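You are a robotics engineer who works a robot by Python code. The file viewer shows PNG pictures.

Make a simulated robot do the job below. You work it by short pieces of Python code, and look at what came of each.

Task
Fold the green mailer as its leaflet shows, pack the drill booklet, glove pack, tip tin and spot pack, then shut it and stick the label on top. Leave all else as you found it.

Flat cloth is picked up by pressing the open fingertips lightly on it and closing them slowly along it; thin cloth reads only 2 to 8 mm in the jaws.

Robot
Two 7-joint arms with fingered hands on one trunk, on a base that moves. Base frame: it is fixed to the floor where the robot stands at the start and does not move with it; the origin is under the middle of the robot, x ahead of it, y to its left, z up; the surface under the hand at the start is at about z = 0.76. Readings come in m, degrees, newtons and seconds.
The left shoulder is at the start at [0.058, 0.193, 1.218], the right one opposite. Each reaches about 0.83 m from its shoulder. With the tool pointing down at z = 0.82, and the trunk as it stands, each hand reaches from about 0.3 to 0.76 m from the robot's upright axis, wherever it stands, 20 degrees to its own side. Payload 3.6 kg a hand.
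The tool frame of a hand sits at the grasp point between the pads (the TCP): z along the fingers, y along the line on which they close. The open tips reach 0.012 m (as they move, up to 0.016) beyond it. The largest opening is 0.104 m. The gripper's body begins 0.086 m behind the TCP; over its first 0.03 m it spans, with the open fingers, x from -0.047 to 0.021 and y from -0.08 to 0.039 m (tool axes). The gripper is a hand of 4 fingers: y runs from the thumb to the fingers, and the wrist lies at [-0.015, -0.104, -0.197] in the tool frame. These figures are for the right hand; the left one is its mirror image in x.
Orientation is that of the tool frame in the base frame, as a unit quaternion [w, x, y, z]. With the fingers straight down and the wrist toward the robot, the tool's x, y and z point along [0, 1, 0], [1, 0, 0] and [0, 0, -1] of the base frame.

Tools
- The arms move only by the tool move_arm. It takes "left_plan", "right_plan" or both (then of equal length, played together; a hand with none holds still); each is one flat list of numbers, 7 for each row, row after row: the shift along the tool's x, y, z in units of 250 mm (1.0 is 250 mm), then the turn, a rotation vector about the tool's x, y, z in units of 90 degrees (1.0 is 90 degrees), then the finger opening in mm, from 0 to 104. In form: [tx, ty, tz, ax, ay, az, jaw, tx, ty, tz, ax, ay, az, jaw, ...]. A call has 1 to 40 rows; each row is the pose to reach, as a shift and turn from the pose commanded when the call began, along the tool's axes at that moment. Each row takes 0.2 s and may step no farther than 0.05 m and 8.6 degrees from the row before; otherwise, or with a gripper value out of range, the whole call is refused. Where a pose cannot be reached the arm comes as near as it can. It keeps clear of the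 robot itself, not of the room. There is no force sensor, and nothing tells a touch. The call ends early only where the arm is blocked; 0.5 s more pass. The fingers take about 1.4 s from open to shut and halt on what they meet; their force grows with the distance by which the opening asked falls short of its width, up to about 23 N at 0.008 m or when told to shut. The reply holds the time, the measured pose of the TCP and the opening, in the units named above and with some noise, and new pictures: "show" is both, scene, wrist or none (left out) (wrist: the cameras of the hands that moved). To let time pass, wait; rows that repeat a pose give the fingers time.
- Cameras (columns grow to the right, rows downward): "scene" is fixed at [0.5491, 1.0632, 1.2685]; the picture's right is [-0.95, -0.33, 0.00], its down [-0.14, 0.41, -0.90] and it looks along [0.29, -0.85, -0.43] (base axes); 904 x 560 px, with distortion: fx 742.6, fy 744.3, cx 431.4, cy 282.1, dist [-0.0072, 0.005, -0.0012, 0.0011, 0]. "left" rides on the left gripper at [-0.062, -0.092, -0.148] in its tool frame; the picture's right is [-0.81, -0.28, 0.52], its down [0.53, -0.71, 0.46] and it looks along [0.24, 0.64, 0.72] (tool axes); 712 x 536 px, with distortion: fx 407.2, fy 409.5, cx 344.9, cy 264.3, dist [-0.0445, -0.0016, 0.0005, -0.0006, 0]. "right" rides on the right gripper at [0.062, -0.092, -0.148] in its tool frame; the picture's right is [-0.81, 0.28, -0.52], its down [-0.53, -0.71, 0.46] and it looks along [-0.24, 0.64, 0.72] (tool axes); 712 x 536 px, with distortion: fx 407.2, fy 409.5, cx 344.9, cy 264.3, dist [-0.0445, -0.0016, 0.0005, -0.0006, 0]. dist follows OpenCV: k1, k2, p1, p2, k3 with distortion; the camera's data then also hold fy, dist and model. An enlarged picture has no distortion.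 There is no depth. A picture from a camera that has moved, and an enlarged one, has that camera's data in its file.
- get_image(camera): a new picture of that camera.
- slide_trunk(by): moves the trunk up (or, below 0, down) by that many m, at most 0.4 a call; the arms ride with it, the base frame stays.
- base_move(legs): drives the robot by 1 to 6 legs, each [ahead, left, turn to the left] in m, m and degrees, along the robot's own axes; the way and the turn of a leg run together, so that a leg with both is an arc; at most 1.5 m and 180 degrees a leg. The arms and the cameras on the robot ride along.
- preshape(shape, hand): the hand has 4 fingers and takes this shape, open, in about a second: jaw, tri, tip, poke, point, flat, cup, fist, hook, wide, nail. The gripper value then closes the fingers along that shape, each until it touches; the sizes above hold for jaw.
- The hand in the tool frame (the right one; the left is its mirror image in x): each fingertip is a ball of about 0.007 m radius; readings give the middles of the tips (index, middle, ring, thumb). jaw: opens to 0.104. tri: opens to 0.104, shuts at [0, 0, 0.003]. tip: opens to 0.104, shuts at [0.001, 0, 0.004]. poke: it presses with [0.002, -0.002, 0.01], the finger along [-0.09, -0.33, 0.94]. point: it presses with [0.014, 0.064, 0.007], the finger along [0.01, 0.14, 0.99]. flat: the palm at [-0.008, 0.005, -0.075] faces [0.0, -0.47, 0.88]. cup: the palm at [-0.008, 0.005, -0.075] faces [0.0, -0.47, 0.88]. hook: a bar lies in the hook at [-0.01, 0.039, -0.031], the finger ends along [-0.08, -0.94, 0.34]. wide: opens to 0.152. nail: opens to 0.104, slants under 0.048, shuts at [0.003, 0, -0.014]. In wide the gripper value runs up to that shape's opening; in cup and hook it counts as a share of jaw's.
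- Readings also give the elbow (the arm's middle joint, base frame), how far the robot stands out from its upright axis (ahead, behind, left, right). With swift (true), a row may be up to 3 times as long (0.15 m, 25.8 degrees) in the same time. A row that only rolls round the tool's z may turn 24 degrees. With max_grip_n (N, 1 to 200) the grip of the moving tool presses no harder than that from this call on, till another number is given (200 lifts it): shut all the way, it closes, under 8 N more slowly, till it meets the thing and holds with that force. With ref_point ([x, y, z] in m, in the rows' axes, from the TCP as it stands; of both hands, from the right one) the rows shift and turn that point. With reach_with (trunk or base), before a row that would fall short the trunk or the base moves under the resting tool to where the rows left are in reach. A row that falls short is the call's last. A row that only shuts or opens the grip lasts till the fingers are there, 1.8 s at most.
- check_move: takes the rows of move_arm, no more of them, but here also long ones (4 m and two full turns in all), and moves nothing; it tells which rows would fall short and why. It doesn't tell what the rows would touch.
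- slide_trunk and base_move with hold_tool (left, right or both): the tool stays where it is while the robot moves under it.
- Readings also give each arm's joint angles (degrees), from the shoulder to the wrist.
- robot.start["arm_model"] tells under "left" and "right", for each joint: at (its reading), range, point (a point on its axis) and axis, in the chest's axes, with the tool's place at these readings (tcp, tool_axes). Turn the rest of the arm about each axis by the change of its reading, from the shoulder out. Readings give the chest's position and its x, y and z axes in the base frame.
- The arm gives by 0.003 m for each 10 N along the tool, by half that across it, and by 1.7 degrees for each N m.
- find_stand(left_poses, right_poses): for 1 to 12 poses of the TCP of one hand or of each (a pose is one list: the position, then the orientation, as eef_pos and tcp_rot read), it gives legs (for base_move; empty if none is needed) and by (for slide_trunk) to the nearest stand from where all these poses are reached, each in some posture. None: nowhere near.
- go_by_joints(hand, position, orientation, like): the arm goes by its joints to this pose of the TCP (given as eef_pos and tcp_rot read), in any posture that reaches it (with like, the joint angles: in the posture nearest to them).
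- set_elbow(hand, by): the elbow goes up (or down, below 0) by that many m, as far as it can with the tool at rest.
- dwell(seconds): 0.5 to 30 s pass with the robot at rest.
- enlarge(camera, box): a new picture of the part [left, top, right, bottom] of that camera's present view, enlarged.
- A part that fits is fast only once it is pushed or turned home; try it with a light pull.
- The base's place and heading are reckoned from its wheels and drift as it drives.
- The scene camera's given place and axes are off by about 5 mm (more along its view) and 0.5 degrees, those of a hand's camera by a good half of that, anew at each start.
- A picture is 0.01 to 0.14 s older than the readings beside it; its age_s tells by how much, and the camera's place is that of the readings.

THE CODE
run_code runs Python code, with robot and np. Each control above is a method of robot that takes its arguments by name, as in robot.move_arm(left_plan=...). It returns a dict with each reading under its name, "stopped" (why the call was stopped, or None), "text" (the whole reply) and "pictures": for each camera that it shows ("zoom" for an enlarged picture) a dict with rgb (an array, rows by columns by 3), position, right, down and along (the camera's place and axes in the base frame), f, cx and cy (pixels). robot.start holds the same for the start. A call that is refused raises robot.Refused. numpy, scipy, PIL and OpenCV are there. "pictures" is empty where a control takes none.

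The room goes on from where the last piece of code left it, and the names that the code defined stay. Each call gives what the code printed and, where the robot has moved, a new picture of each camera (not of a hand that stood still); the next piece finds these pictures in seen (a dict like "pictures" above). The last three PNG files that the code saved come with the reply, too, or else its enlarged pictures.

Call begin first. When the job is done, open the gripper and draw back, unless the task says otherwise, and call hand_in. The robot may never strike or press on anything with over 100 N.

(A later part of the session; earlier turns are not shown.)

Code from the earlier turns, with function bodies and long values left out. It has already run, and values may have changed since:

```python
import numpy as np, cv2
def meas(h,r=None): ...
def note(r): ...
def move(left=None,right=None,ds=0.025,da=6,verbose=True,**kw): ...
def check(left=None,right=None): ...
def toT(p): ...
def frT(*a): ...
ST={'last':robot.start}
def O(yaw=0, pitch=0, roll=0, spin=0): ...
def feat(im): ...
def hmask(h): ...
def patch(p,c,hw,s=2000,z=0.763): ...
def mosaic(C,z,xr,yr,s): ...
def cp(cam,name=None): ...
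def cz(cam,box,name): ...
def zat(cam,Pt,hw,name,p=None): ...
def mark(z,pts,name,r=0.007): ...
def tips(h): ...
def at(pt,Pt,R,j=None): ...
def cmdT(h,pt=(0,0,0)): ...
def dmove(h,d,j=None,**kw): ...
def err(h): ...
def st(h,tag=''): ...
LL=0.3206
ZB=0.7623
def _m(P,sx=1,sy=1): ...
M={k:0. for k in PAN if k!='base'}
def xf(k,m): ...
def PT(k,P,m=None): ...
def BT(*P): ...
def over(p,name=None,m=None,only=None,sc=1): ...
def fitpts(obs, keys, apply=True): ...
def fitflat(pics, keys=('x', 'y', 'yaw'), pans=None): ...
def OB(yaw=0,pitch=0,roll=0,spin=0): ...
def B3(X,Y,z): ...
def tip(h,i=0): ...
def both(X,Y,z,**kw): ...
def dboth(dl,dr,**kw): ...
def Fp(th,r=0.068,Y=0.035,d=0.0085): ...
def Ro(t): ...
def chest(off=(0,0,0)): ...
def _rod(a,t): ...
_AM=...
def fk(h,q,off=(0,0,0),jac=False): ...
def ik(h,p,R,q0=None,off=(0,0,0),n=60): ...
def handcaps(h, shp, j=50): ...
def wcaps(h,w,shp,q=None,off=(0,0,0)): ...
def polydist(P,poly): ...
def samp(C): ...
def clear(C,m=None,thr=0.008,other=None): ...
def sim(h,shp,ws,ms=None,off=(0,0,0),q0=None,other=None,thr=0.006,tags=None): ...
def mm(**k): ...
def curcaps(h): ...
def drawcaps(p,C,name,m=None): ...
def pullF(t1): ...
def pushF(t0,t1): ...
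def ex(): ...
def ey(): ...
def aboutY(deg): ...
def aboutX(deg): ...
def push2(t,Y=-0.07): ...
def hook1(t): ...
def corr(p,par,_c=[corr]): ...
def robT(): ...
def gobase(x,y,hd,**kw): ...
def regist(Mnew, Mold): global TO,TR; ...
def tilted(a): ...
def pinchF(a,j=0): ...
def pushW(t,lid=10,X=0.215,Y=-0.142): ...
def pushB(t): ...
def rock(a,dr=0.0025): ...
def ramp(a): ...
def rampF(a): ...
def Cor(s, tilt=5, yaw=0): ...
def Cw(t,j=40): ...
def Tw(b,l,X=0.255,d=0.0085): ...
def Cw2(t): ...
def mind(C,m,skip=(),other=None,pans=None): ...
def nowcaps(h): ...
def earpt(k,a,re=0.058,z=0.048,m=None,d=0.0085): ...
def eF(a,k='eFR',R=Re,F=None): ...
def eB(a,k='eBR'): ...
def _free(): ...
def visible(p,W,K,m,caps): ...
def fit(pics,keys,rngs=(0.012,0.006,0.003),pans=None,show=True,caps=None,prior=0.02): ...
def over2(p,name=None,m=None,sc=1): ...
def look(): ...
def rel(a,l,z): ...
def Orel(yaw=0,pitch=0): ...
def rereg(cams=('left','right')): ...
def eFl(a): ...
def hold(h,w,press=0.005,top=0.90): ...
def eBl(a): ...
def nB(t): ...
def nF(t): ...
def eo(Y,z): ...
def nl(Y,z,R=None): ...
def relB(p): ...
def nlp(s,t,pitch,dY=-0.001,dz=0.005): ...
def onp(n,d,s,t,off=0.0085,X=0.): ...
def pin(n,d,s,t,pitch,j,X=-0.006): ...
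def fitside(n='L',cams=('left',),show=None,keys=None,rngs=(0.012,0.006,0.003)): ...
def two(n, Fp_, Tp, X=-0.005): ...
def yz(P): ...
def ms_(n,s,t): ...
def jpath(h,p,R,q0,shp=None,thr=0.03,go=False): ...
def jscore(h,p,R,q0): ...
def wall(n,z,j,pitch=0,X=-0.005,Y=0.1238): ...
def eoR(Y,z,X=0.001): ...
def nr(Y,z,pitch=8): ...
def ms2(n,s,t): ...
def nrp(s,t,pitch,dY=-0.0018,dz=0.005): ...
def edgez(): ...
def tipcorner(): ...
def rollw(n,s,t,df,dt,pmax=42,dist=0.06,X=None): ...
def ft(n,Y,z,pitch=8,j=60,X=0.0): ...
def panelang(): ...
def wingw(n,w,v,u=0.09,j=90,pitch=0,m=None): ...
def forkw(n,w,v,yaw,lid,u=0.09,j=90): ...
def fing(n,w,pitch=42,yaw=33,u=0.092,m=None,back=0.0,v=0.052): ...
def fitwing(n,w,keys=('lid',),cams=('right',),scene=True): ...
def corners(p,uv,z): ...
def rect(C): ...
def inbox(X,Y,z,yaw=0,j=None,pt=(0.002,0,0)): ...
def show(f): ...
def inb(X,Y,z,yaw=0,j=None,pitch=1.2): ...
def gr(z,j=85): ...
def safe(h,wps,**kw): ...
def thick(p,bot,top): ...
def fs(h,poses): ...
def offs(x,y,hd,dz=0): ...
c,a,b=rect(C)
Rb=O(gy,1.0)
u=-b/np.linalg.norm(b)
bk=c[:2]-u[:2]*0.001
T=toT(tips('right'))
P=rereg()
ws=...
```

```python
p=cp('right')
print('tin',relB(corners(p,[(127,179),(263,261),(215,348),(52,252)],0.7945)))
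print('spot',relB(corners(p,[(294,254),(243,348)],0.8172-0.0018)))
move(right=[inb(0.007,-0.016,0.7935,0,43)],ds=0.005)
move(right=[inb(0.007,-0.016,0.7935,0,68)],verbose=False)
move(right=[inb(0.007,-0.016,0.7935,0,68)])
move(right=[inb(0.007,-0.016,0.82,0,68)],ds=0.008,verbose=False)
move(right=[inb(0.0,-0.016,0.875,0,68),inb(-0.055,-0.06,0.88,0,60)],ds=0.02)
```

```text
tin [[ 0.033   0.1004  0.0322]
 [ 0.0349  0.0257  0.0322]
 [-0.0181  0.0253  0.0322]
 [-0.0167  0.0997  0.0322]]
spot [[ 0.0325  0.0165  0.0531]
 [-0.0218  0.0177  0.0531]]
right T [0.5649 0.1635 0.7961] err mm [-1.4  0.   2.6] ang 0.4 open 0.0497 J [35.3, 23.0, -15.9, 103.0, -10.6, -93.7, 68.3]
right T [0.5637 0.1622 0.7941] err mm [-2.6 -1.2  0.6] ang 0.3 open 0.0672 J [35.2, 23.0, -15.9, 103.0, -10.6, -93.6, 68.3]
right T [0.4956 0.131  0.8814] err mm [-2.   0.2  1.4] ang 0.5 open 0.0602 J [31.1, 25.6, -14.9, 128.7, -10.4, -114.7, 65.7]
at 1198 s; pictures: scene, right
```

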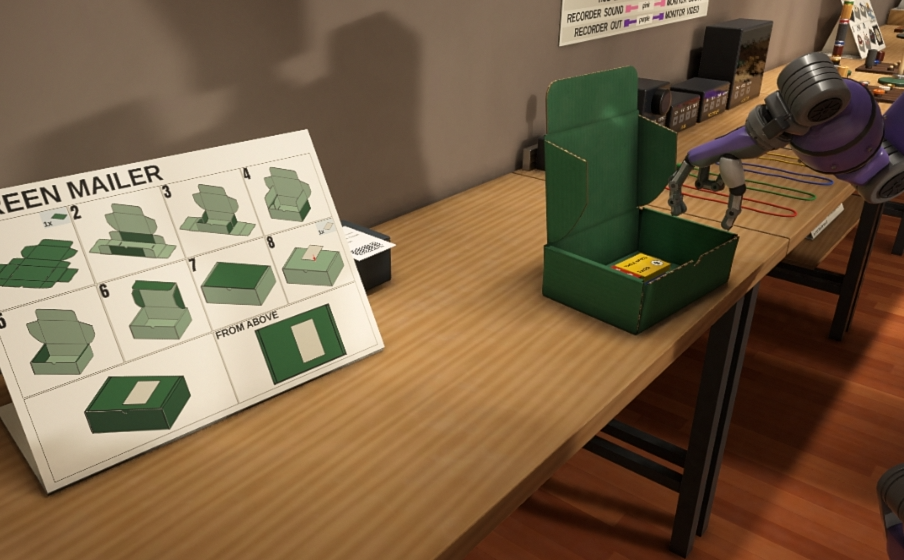

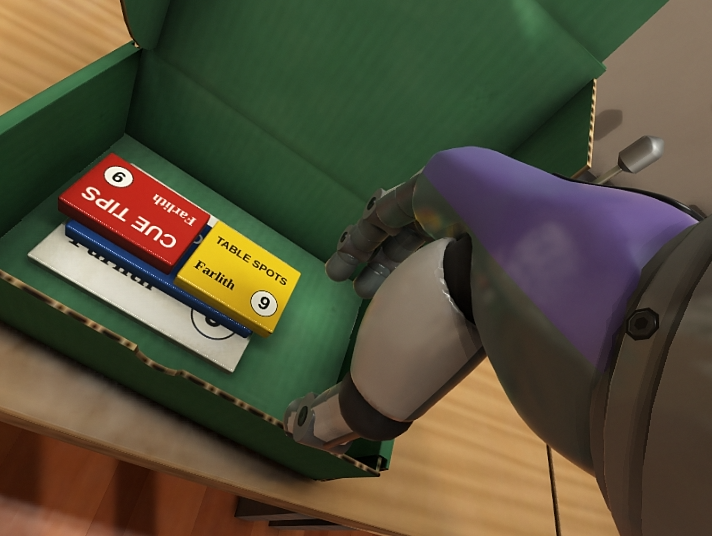

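```python
safe('right',[inb(-0.07,-0.12,0.89,10,60),(frT(0.49,-0.05,0.90),O(20),60)])
gobase(-0.02,0.03,-10)
gobase(0.0,0.30,-10)
print(toT(meas('left')[0]),toT(meas('right')[0]))
safe('left',[(rel(0.40,0.27,0.92),Orel(-5),60)])
safe('right',[(rel(0.42,-0.24,0.92),Orel(5),60)])
P=rereg(); P=rereg(); print(robT())
over2(P['left'],'/tmp/l.png'); over2(P['right'],'/tmp/r.png')
```

```text
NOT MOVED: right hand would fall short: row 2 (row 2: joint 4 at its end (1 is at the shoulder); short by 0.104 m and 16.0 degrees; another posture of the arm reaches the last pose; with reach_with the robot looks for a place from which the rows are in reach)
right fingertips at the last pose, as now bent (base frame): [[0.489, -0.174, 0.897], [0.491, -0.192, 0.897], [0.447, -0.211, 0.956], [0.415, -0.188, 0.898]]
Traceback (most recent call last):
  File "code219", line 1, in <module>
    safe('right',[inb(-0.07,-0.12,0.89,10,60),(frT(0.49,-0.05,0.90),O(20),60)])
    ~~~~^^^^^^^^^^^^^^^^^^^^^^^^^^^^^^^^^^^^^^^^^^^^^^^^^^^^^^^^^^^^^^^^^^^^^^^
  File "code204", line 3, in safe
    if 'every row is in reach' not in r['text']: print('NOT MOVED:',r['text'][:420]); raise Short()
                                                                                      ^^^^^^^^^^^^^
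Short
at 1198 s; pictures: scene
```

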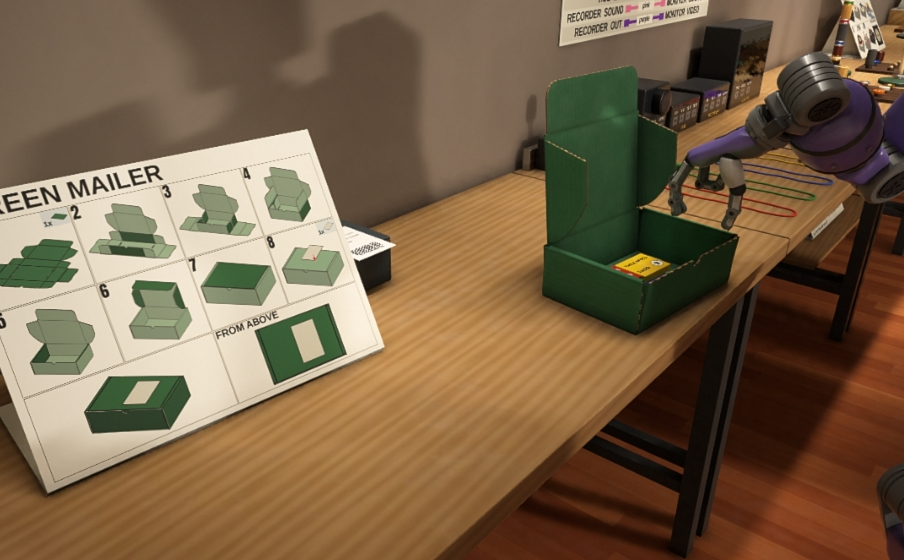

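```python
gobase(-0.08,0.03,robT()[2])
safe('right',[(rel(0.46,-0.25,0.90),Orel(-15),60)])
gobase(-0.08,0.03,-10)
safe('right',[(rel(0.42,-0.24,0.92),Orel(5),60)])
safe('left',[(rel(0.40,0.28,0.92),Orel(-5),60)])
gobase(0.0,0.30,-10)
print(toT(meas('left')[0]),toT(meas('right')[0]))
P=rereg(); P=rereg(); print(robT())
over2(P['left'],'/tmp/l.png'); over2(P['right'],'/tmp/r.png')
```

```text
base [-0.0816  0.0297 44.4752] None
right T [0.4223 0.1726 0.8988] err mm [ 0.4 -1.  -1.2] ang 0.4 open 0.0602 J [33.2, 34.6, -10.9, 127.8, 16.5, -95.3, 40.0]
base [ -0.0765   0.0316 -10.4248] None
right T [ 0.293  -0.2805  0.9204] err mm [-0.2 -0.1  0.4] ang 0.3 open 0.0602 J [28.1, 41.8, -5.6, 134.5, 33.0, -89.0, 27.0]
left T [0.3675 0.2342 0.9213] err mm [-0.1 -0.4  1.3] ang 0.3 open 0.0597 J [15.3, 59.0, 2.0, 135.9, 42.0, -75.3, 33.6]
base [  0.0066   0.304  -10.6248] None
[0.4481 0.5039 0.9214] [ 0.3735 -0.0087  0.9214]
fit {'x': 0.5662, 'y': 0.1781, 'yaw': -10.8} med 0.51 {'F': 104, 'wL': 10, 'sL': 94, 'wR': 24, 'sR': 89}
drift 3.98860894603692 -2.3263663279988744 -0.8273853118432477
fit {'x': 0.5622, 'y': 0.1803, 'yaw': -10.0} med 0.51 {'F': 104, 'wL': 10, 'sL': 94, 'wR': 23, 'sR': 89}
drift 0.04056523002970991 -0.073486965497499 -0.01124931984876909
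[ 0.0007  0.2981 -9.7862]
at 1212 s; pictures: scene, right, left, l.png, r.png
```

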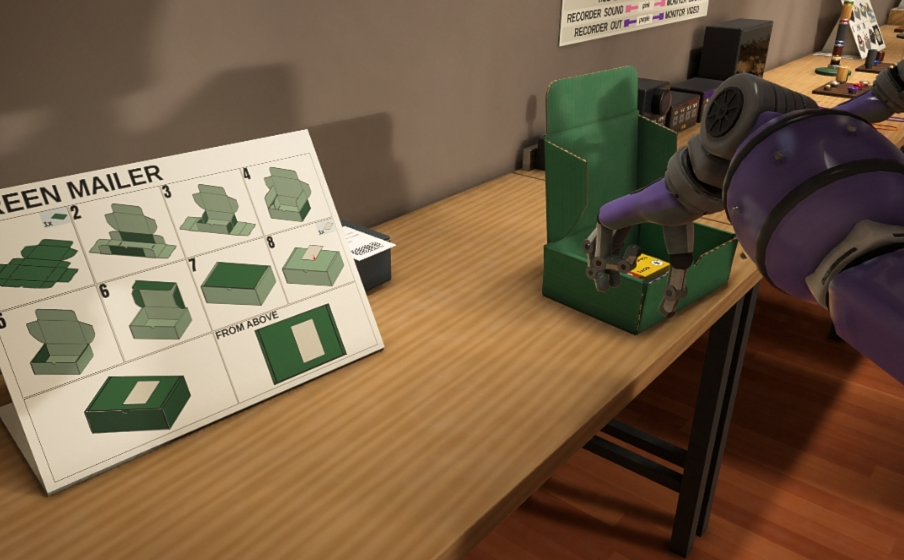

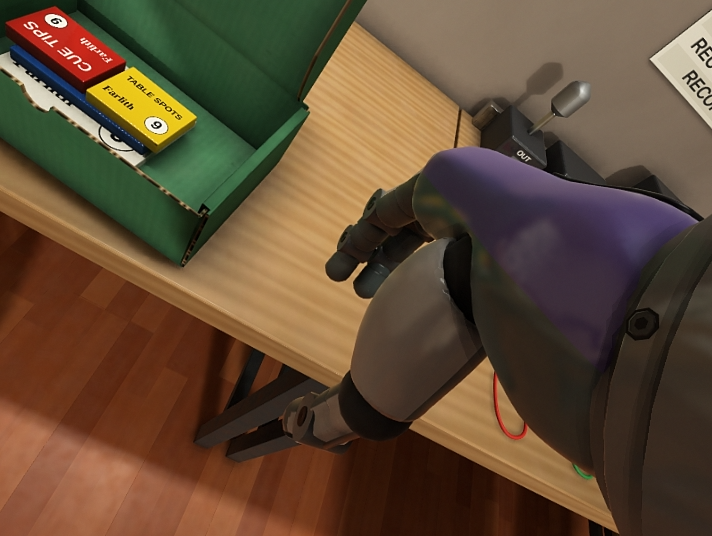

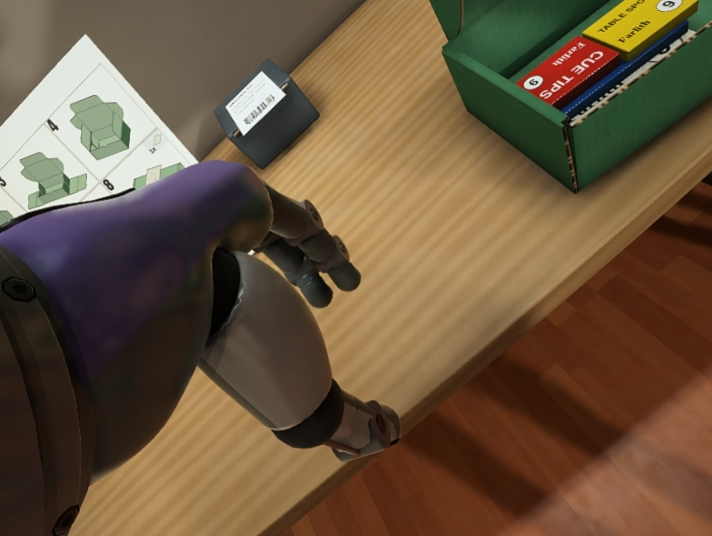

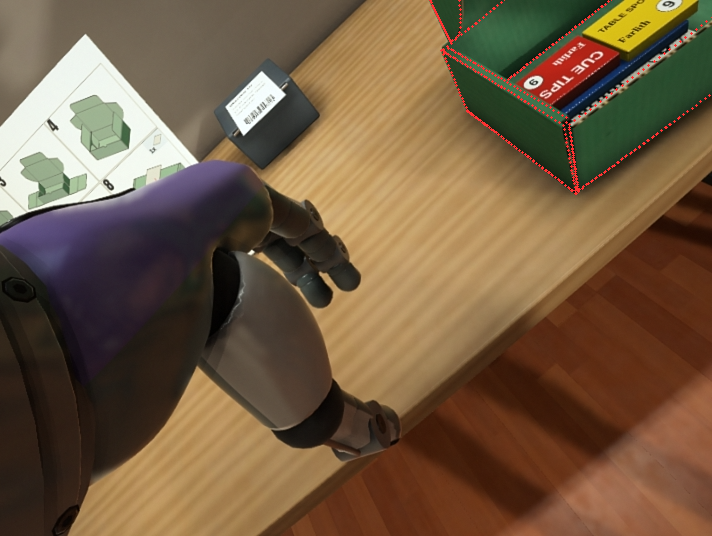

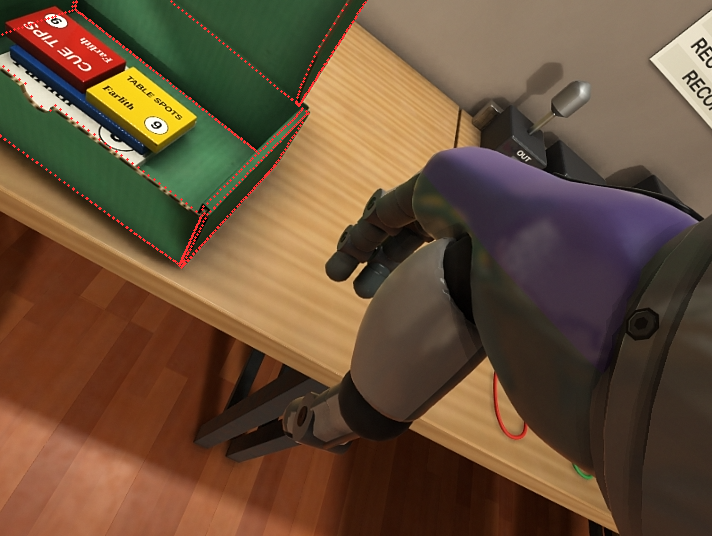

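```python
def tp(phi,th,pitch,j,s=0.052,Y=0.0,dn=0,up=0):
    m=mm(lid=phi,tuck=th); R=OB(0,pitch); w=at((0,0,0.003),PT('tuck',(LL+s,Y,dn),m),R,j)
    return (w[0]-R[:,2]*up,w[1],w[2])
ph=M['lid']
path=[(ph,0,0),(ph+8,12,30),(ph+8,30,42),(ph+5,55,58),(ph,80,70),(ph,96,78)]
ws=[tp(ph,0,0,40,up=0.05)]+[tp(a,b,c,3) for a,b,c in path]
ms=[{}]+[dict(lid=a,tuck=b) for a,b,c in path]
sim('right','tri',ws,ms,thr=0.012)
check(right=[(frT(0.50,-0.02,1.0),OB(5,10),40),(frT(0.58,0.05,1.11),OB(0,10),40)]+ws)
wl=(frT(0.56,0.52,0.97),O(-35,30),60)
sim('left','tri',[wl]); check(left=[wl])
```

```text
0 ok [107   3 -51  52  36 -85  36] {}
1 ok [102   4 -53  55  34 -82  38] {'tuck:f0': 0, 'tuck:th': -1, 'tuck:curl2': 7, 'tuck:f1': 0}
2 ok [ 86  20 -61  97   5 -78  62] {'tuck:f0': -1, 'tuck:th': -1, 'tuck:curl2': 7, 'tuck:f1': -1}
3 ok [ 81  23 -65 105 -12 -75  70] {'tuck:f0': 0, 'tuck:th': -1, 'tuck:curl2': 7, 'tuck:f1': 0}
4 ok [ 73  24 -70 103 -38 -70  83] {'tuck:f0': 0, 'tuck:th': -1, 'tuck:curl2': 7, 'tuck:f1': 0}
5 ok [ 69  22 -73  94 -60 -67  98] {'tuck:f0': 0, 'tuck:th': -1, 'tuck:curl2': 9, 'tuck:f1': 0}
6 ok [ 67  20 -75  86 -74 -69 109] {'tuck:f0': 0, 'tuck:th': -1, 'tuck:curl2': 11, 'tuck:f1': 0}
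every row is in reach
right fingertips at the last pose, as now bent (base frame): [[0.655, -0.009, 1.037], [0.647, -0.026, 1.038], [0.58, -0.009, 1.006], [0.636, -0.01, 0.963]]
0 ok [ 17  63   4 112  78 -30 -15] {}
every row is in reach
left fingertips at the last pose, as now bent (base frame): [[0.7, 0.309, 0.983], [0.715, 0.319, 0.984], [0.686, 0.382, 1.013], [0.667, 0.365, 0.947]]
at 1212 s; pictures: scene
```

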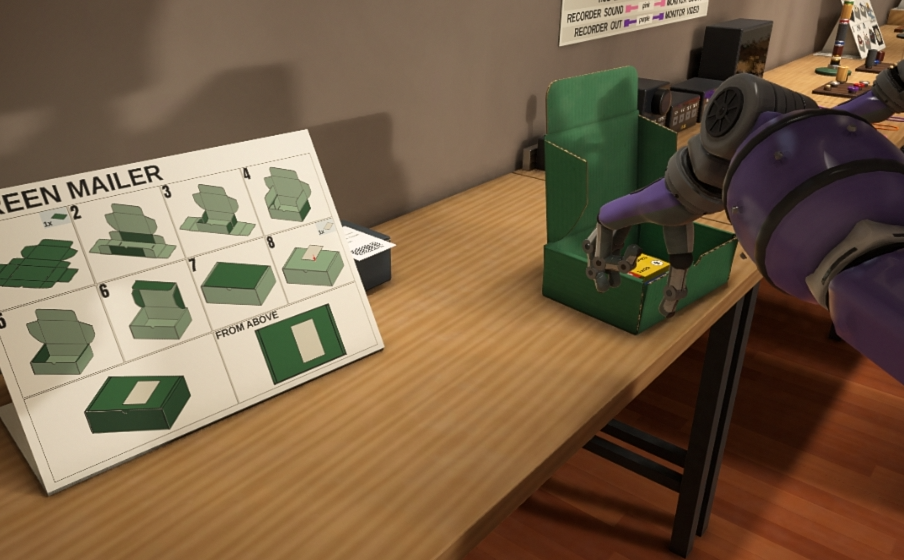

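```python
safe('left',[wl])
safe('right',[(frT(0.50,-0.02,1.0),OB(5,10),40),(frT(0.58,0.03,1.11),OB(0,5),40),tp(ph,0,0,40,s=0.055,up=0.055)])
P=look(); fit([P['left'],P['right']],['lid','tuck','wL','wR'],rngs=(0.012,0.006,0.003))
over2(P['left'],'/tmp/l.png'); over2(P['right'],'/tmp/r.png')
```

```text
left T [0.5595 0.5226 0.969 ] err mm [-0.5  2.6 -1. ] ang 0.2 open 0.0597 J [16.6, 62.3, 4.8, 111.4, 78.3, -31.0, -16.2]
right T [0.6813 0.1595 1.1091] err mm [ 0.5 -0.  -1.6] ang 0.1 open 0.0403 J [104.6, -1.2, -39.6, 50.9, 25.5, -87.8, 30.5]
fit {'lid': -8.9, 'tuck': 8.6, 'wL': 91.2, 'wR': 93.5} med 0.68 {'tuck': 72, 'wL': 52, 'sL': 71, 'wR': 31, 'sR': 11}
at 1218 s; pictures: scene, right, left, l.png, r.png
```

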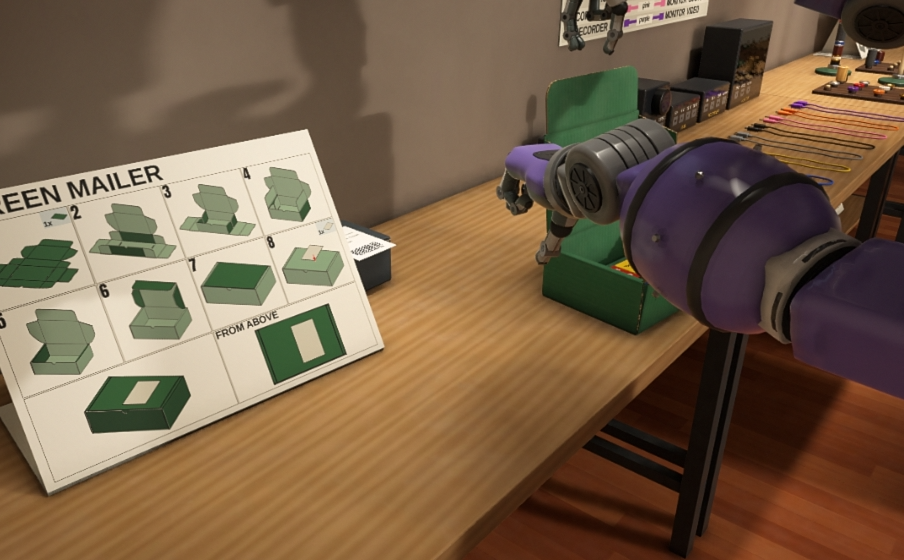

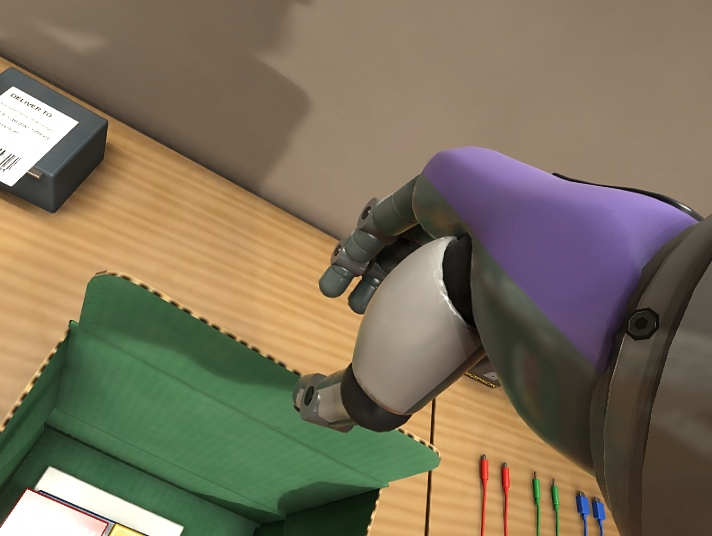

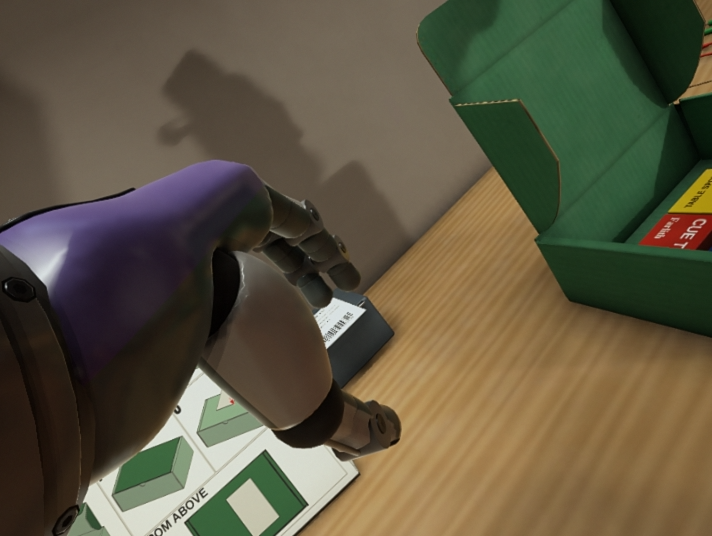

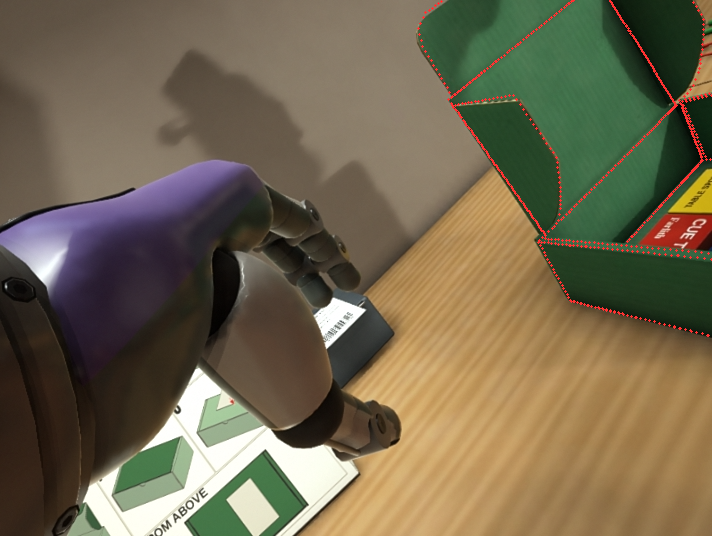

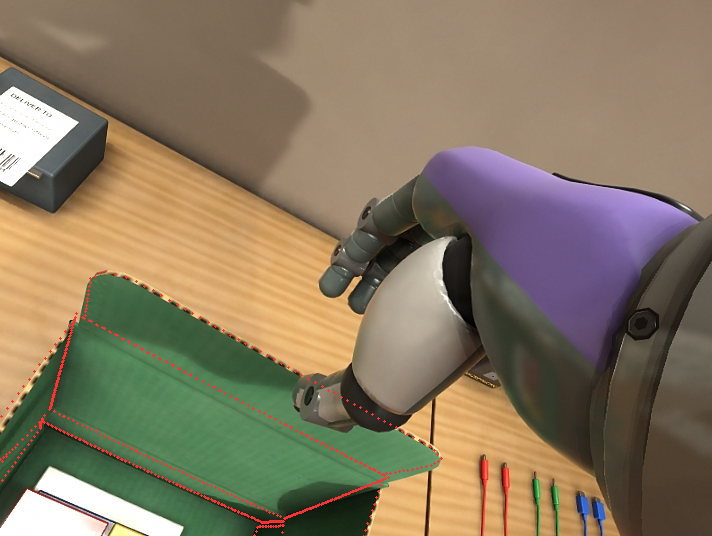

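```python
safe('left',[(frT(0.56,0.47,0.98),O(-52,30),60)])
ph=M['lid']; th=M['tuck']
safe('right',[tp(ph,th,0,40,s=0.055,up=0.035),tp(ph,th,0,40,s=0.055)],ds=0.012)
move(right=[tp(ph,th,0,0,s=0.055)],max_grip_n=16); st('right')
P=look(); fit([P['left'],P['right']],['lid','tuck'],rngs=(0.008,0.004,0.003)); over2(P['left'],'/tmp/l.png')
print(ST['last']['right_fingertips'])
```

```text
left T [0.561  0.4709 0.9783] err mm [ 1.   0.9 -1.7] ang 0.2 open 0.0597 J [33.4, 58.7, -5.8, 104.2, 97.8, -43.4, -39.9]
right T [0.6741 0.1616 1.0546] err mm [ 1.2  0.7 -1.9] ang 0.1 open 0.0403 J [96.5, 1.2, -40.8, 58.6, 23.2, -86.5, 33.2]
right T [0.6742 0.162  1.0547] err mm [ 1.3  1.1 -1.8] ang 0.2 open 0.0 J [96.5, 1.2, -40.8, 58.6, 23.2, -86.5, 33.3]
 right err [ 1.3  1.1 -1.8] idx [0.6788 0.1695 1.05  ] thumb [0.6647 0.1636 1.0533] f [0.0082, 0.0032, 0.0047] [0.0, -0.0096, 0.0014]
fit {'lid': -7.9, 'tuck': 6.9} med 0.67 {'F': 48, 'tuck': 111, 'wL': 49, 'sL': 94, 'wR': 48, 'sR': 42}
[[0.0082, 0.0032, 0.0047], [-0.0086, 0.0037, 0.0026], [-0.025, -0.0066, -0.0604], [0.0, -0.0096, 0.0014]]
at 1224 s; pictures: scene, right, left, l.png
```

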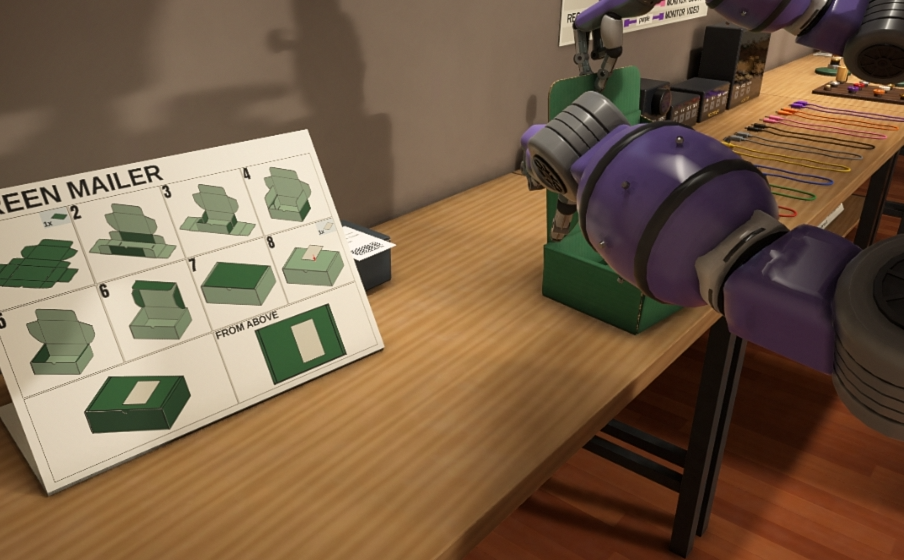

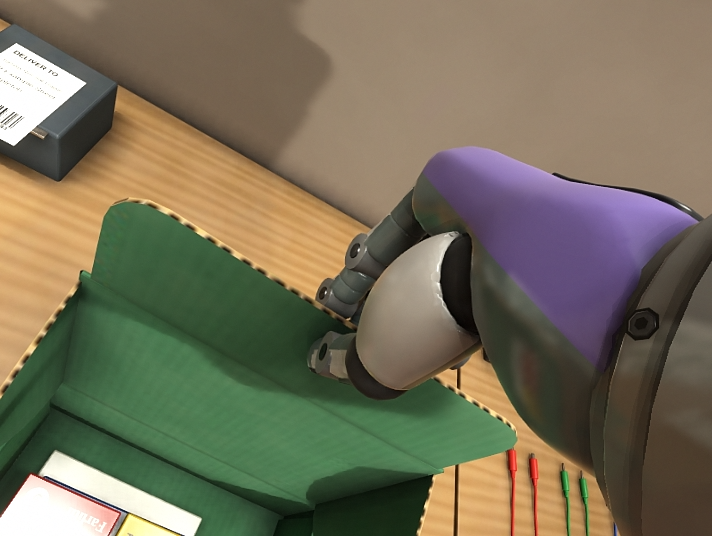

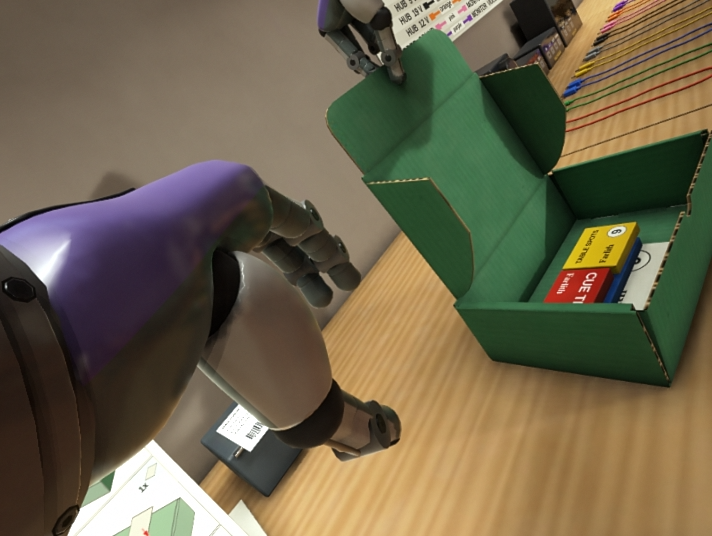

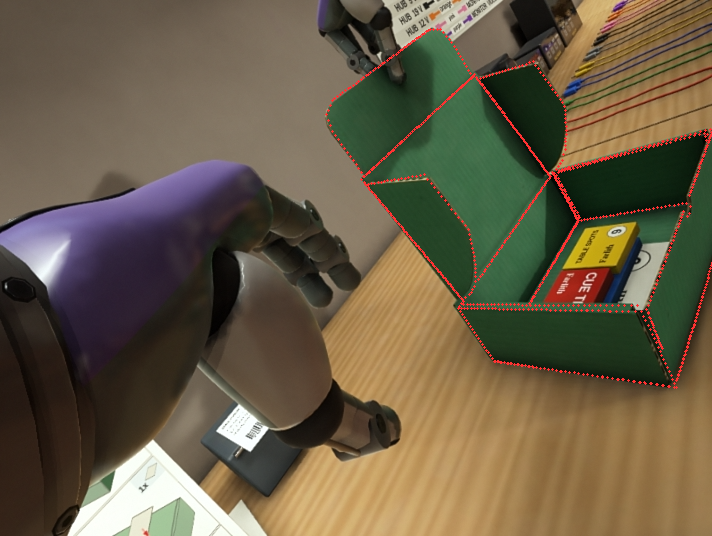

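```python
def tp(phi,th,pitch,j,s=0.053,Y=0.0,dn=0,up=0):
    m=mm(lid=phi,tuck=th); R=OB(0,pitch); w=at((0,-0.003,0.003),PT('tuck',(LL+s,Y,dn),m),R,j)
    return (w[0]-R[:,2]*up,w[1],w[2])
def stepfold(seq,keys=('lid','tuck')):
    ws=[tp(a,b,c,0) for a,b,c in seq]
    move(right=ws,ds=0.006,da=3)
    M['lid'],M['tuck']=seq[-1][:2]
    P=look(); fit([P['left'],P['right']],list(keys),rngs=(0.015,0.008,0.004,0.003)); over2(P['left'],'/tmp/l.png')
    R_,t_=xf('tuck',M); print('tips in flap frame',((toT(tips('right'))-t_)@R_-[LL,0,0])[[0,1,3]].round(4).tolist())
    return P
P=stepfold([(-6,12,15),(-4,20,28),(-4,28,36),(-4,36,42)])
```

```text
right T [0.6314 0.1683 1.0527] err mm [0.  0.1 2.8] ang 0.2 open 0.0 J [72.3, 17.0, -52.8, 102.8, -15.5, -71.5, 58.5]
fit {'lid': -2.4, 'tuck': 27.8} med 0.87 {'F': 39, 'tuck': 96, 'wL': 45, 'sL': 94, 'wR': 39, 'sR': 42}
tips in flap frame [[0.0536, 0.0066, -0.0056], [0.0541, -0.0084, -0.0058], [0.0521, -0.0004, 0.0074]]
at 1228 s; pictures: scene, right, l.png
```

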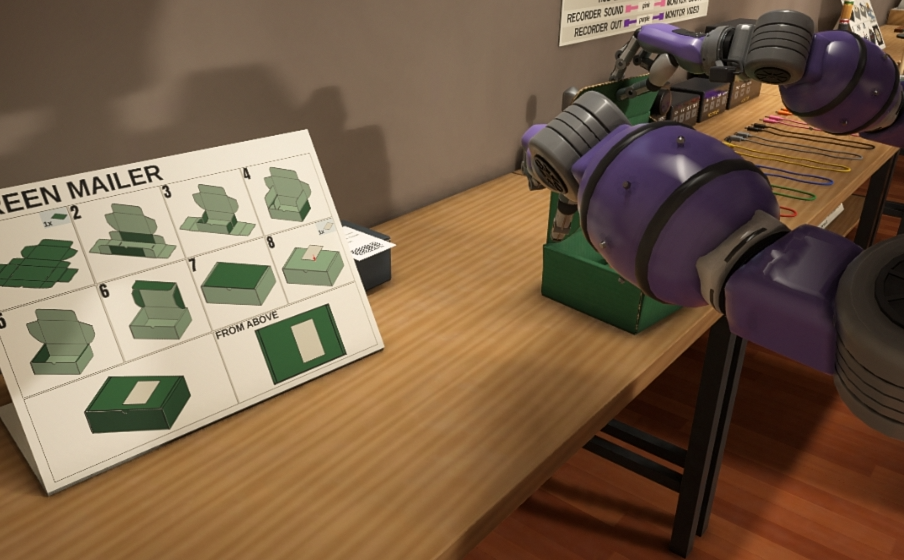

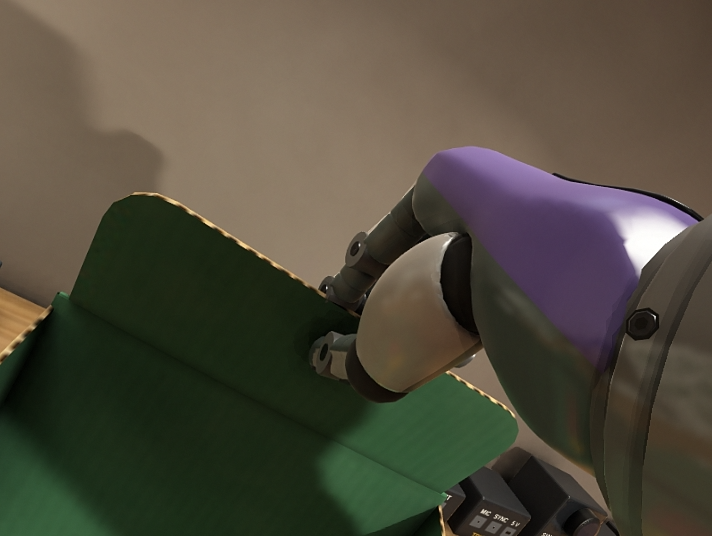

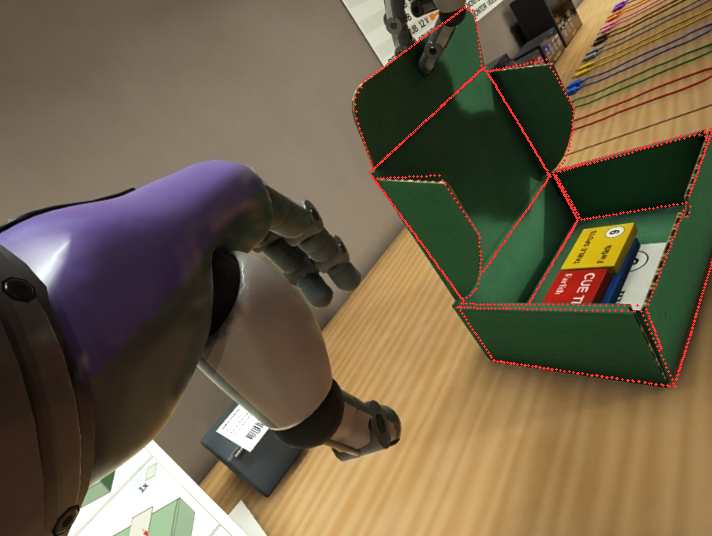

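```python
P=stepfold([(-4,45,48),(-5,55,54),(-6,65,60),(-7,75,66),(-8,85,73),(-8,95,80)])
```

```text
right T [0.6128 0.172  1.0078] err mm [-1.7  0.8  1.7] ang 0.4 open 0.0 J [58.9, 17.5, -64.0, 85.7, -84.1, -61.3, 108.7]
fit {'lid': -10.3, 'tuck': 94.1} med 0.97 {'F': 39, 'wL': 50, 'sL': 94, 'wR': 33, 'sR': 30, 'tuck': 51}
tips in flap frame [[0.0603, 0.0078, -0.0047], [0.0615, -0.0082, -0.0045], [0.0614, 0.0004, 0.0081]]
at 1231 s; pictures: scene, right, l.png
```

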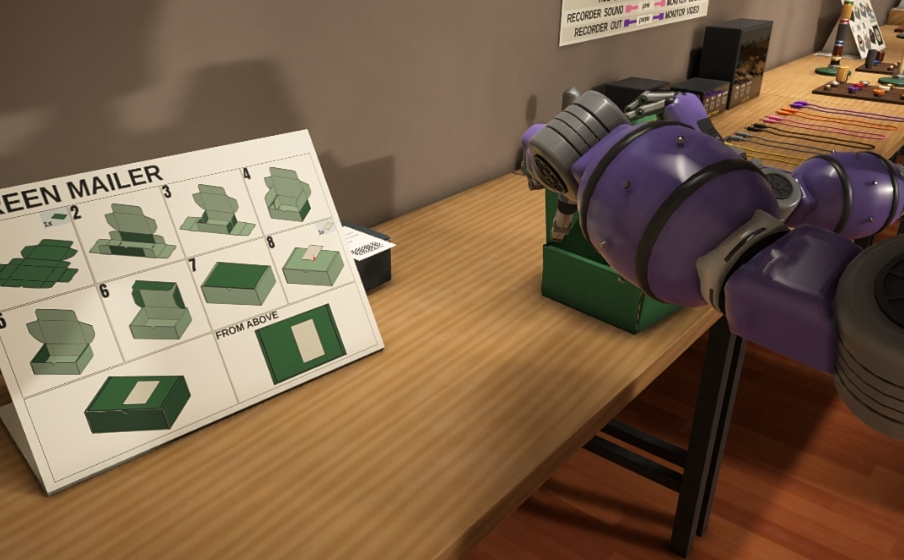

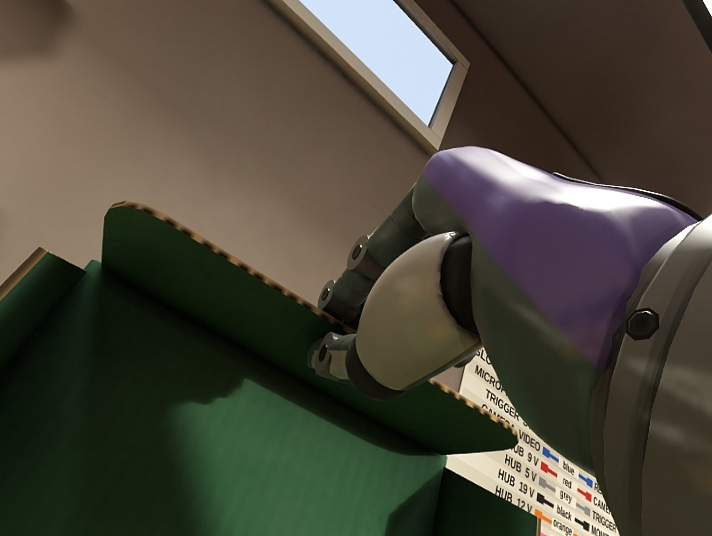

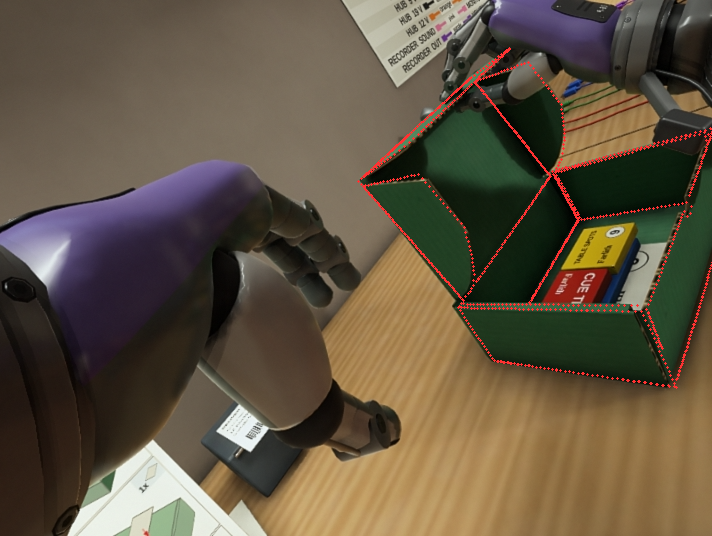

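```python
move(right=[tp(a,b,c,0,s=0.059) for a,b,c in [(-10,80,70),(-10,68,60),(-10,57,50)]],ds=0.008,da=4,verbose=False)
move(right=[tp(-10,57,50,36,s=0.059)],verbose=False)
move(right=[tp(-10,57,50,36,s=0.059,up=0.05)],ds=0.012)
M['lid'],M['tuck']=-10,55
P=look(); fit([P['left'],P['right']],['lid','tuck','wL','wR'],rngs=(0.015,0.008,0.004,0.003)); over2(P['left'],'/tmp/l.png'); over2(P['right'],'/tmp/r.png')
```

```text
right T [0.5945 0.1743 1.0746] err mm [-0.1 -0.4 -0.7] ang 0.2 open 0.0369 J [66.9, 18.3, -53.2, 112.8, -26.1, -73.6, 59.1]
fit {'lid': -8.9, 'tuck': 55.6, 'wL': 88.5, 'wR': 100.4} med 0.87 {'F': 12, 'tuck': 102, 'wL': 39, 'sL': 92, 'wR': 41, 'sR': 33}
at 1237 s; pictures: scene, right, l.png, r.png
```

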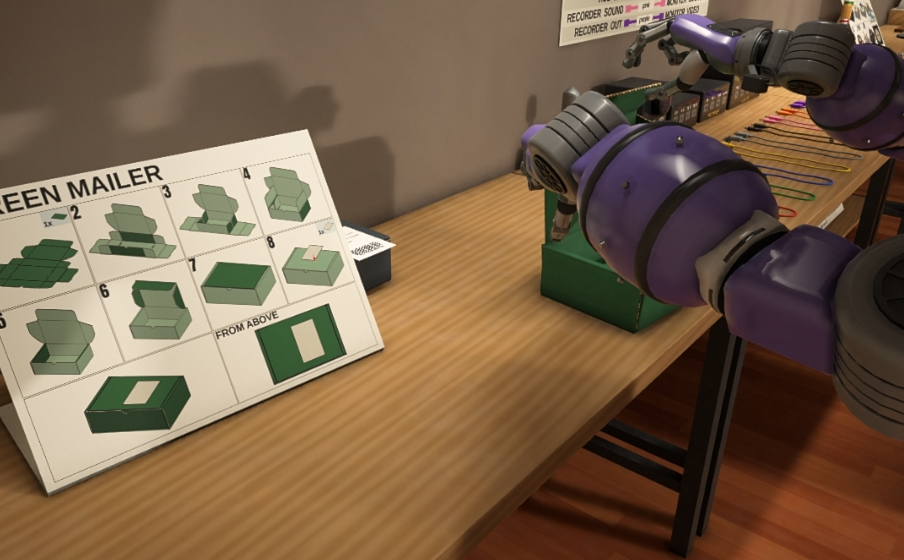

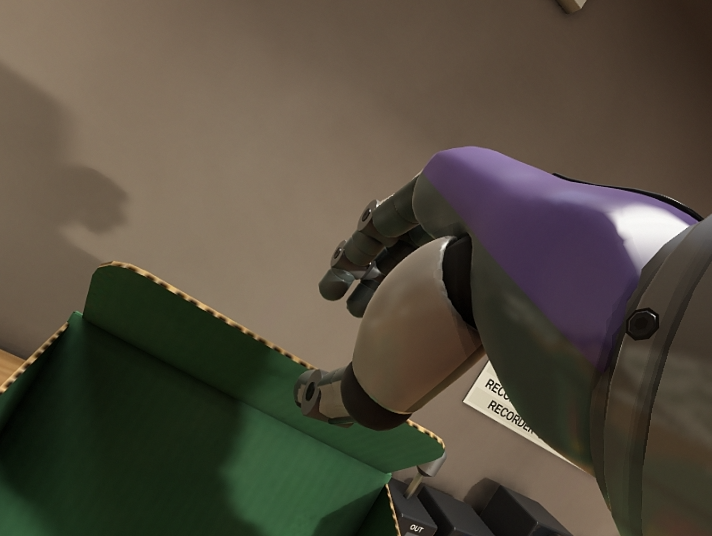

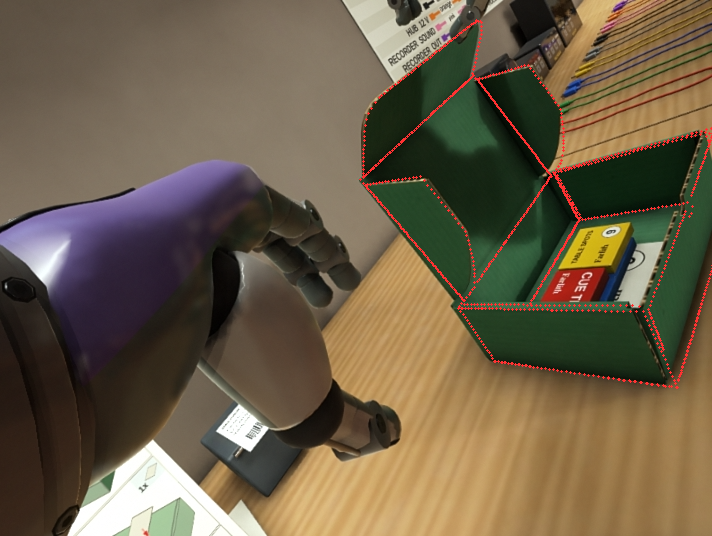

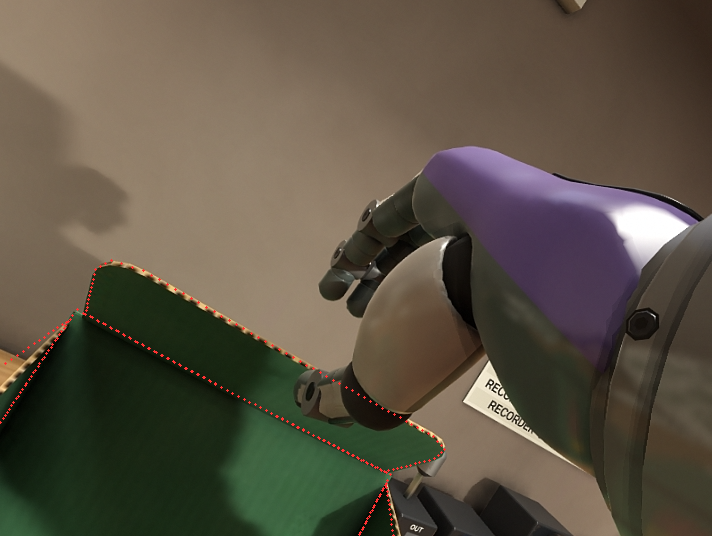

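```python
M.update(wL=91,wR=92)
fit([P['left'],P['right']],['x','y','yaw','lid','tuck','wL','wR','F'],rngs=(0.008,0.004,0.003)); over2(P['left'],'/tmp/l.png',sc=1.5)
RT=0.0072+0.0012
def XZ(p): q=relB(p); return np.array([q[0],q[2]+ZB])
def Fp(phi,d,gap=0): return XZ(PT('lid',(0.160+d,0,-RT-gap),mm(lid=phi)))
def Tp(phi,th,s,gap=0): return XZ(PT('tuck',(LL+s,0,-RT-gap),mm(lid=phi,tuck=th)))
def fpose(F,pitch,j,Y=0.0): return at((0,j/2000+0.007,0.0035),B3(F[0],Y,F[1]),OB(0,pitch),j)
def ftpose(F,T,Y=0.0):
    d=F-T; return fpose(F,np.degrees(np.arctan2(d[1],d[0])),np.linalg.norm(d)*1000-14.5,Y)
ph=M['lid']; th=M['tuck']
ph1=[(ph,0.152,0.008,0),(ph,0.15,0,0),(5,0.148,0,0),(20,0.146,0,-2),(32,0.144,0,-4),(45,0.14,0,-6),(53,0.125,0,-7),(59,0.105,0,-8)]
ws=[fpose(Fp(ph,0.152,0.008)+[0,0.10],0,104)]+[fpose(Fp(a,d,g),p_,104) for a,d,g,p_ in ph1]; ms=[{}]+[dict(lid=x[0]) for x in ph1]
ph2=[(59,th,0.057),(59,70,0.056),(59,85,0.055),(59,101,0.054),(64,101,0.054),(69,98,0.053)]
ws+=[ftpose(Fp(a,0.105),Tp(a,b,s)) for a,b,s in ph2]; ms+=[dict(lid=a,tuck=b) for a,b,s in ph2]
ws+=[fpose(Fp(80,0.105),5,104),fpose(Fp(91,0.11),0,104)]; ms+=[dict(lid=80,tuck=90),dict(lid=91,tuck=85)]
for w in ws: print(round(w[2],1),end=' ')
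print()
sim('right','jaw',ws,ms,thr=0.008)
for a,b,s in ph2: print(a,b,XZ(PT('tuck',(0.394,0,-0.0012),mm(lid=a,tuck=b))).round(4))
print('wall inner top',XZ(PT('F',(-0.160,0,0.0012))).round(4),_AM['right']['rg'])
```

```text
fit {'x': 0.5716, 'y': 0.1772, 'yaw': -9.1, 'lid': -5.3, 'tuck': 53.5, 'wL': 89.7, 'wR': 94.8, 'F': 85.3} med 0.41 {'F': 78, 'tuck': 105, 'wL': 48, 'sL': 95, 'wR': 51, 'sR': 13}
104 104 104 104 104 104 104 104 104 93.6 86.6 78.4 68.2 68.2 69.5 104 104 
0 ok [ 96   6 -42  75  27 -98  38] {}
1 ok [ 86   8 -46  77  23 -89  41] {'lid:f0': 5, 'lid:f2': 5, 'lid:f1': 5, 'tuck:f0': 5, 'tuck:f2': 5, 'tuck:f1': 5}
2 ok [ 85   9 -47  79  24 -90  42] {'lid:f0': -3, 'lid:f2': -3, 'lid:f1': -3, 'tuck:f0': -3, 'tuck:f2': -3, 'tuck:f1': -3}
3 ok [ 84  12 -49  87  25 -93  46] {'lid:f0': -1, 'lid:f2': -1, 'lid:f1': -1, 'tuck:f0': -1, 'tuck:f2': -1, 'tuck:f1': -1}
4 ok [ 84  16 -53  96  30 -97  53] {'lid:f0': 0, 'lid:f2': 0, 'lid:f1': 0, 'tuck:f0': 3, 'tuck:f2': 3, 'tuck:f1': 3}
5 ok [ 85  20 -59 101  34 -98  59] {'lid:f0': 0, 'lid:f2': 0, 'lid:f1': 0, 'tuck:f0': 7, 'tuck:f2': 7, 'tuck:f1': 7}
6 ok [ 85  23 -64 105  37 -97  64] {'lid:f0': 0, 'lid:f2': 0, 'lid:f1': 0}
7 ok [ 85  24 -67 104  38 -94  65] {'lid:f0': 0, 'lid:f2': 0, 'lid:f1': 0}
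8 ok [ 84  23 -68 100  37 -91  64] {'lid:f0': 0, 'lid:f2': 0, 'lid:f1': 0}
9 ok [ 84  24 -70 101  34 -89  66] {'lid:f0': 0, 'lid:f2': 0, 'lid:f1': 0, 'tuck:th': -1}
10 ok [ 82  26 -73 105  25 -86  70] {'lid:f0': 0, 'lid:f2': 0, 'lid:f1': 0, 'tuck:th': -1}
11 ok [ 80  27 -75 108  15 -83  74] {'lid:f0': 0, 'lid:f2': 0, 'lid:f1': 0, 'tuck:th': -1}
12 ok [ 77  27 -78 109   4 -81  78] {'lid:f0': 0, 'lid:f2': 0, 'lid:f1': 0, 'tuck:th': -1}
13 ok [ 74  28 -80 109  -4 -80  81] {'lid:f0': 0, 'lid:f2': 0, 'lid:f1': 0, 'tuck:th': -1}
14 ok [ 72  28 -81 109 -11 -79  84] {'F:th': 7, 'lid:f0': 0, 'lid:f2': 0, 'lid:f1': 0, 'tuck:th': -1}
15 ok [ 76  27 -76 109  17 -84  75] {'lid:f0': 0, 'lid:f2': 0, 'lid:f1': 0}
16 ok [ 76  27 -75 106  21 -84  73] {'lid:f0': 0, 'lid:f2': 0, 'lid:f1': 0}
59 53.45057285853117 [-0.1216  0.8997]
59 70 [-0.1114  0.8811]
59 85 [-0.098   0.8675]
59 101 [-0.0803  0.8573]
64 101 [-0.0811  0.843 ]
69 98 [-0.0845  0.8295]
wall inner top [-0.0873  0.8401] [[ -66.  170.]
 [ -23.  147.]
 [-147.  147.]
 [   2.  144.]
 [-164.  164.]
 [-115.  115.]
 [-172.  172.]]
at 1237 s; pictures: l.png
```

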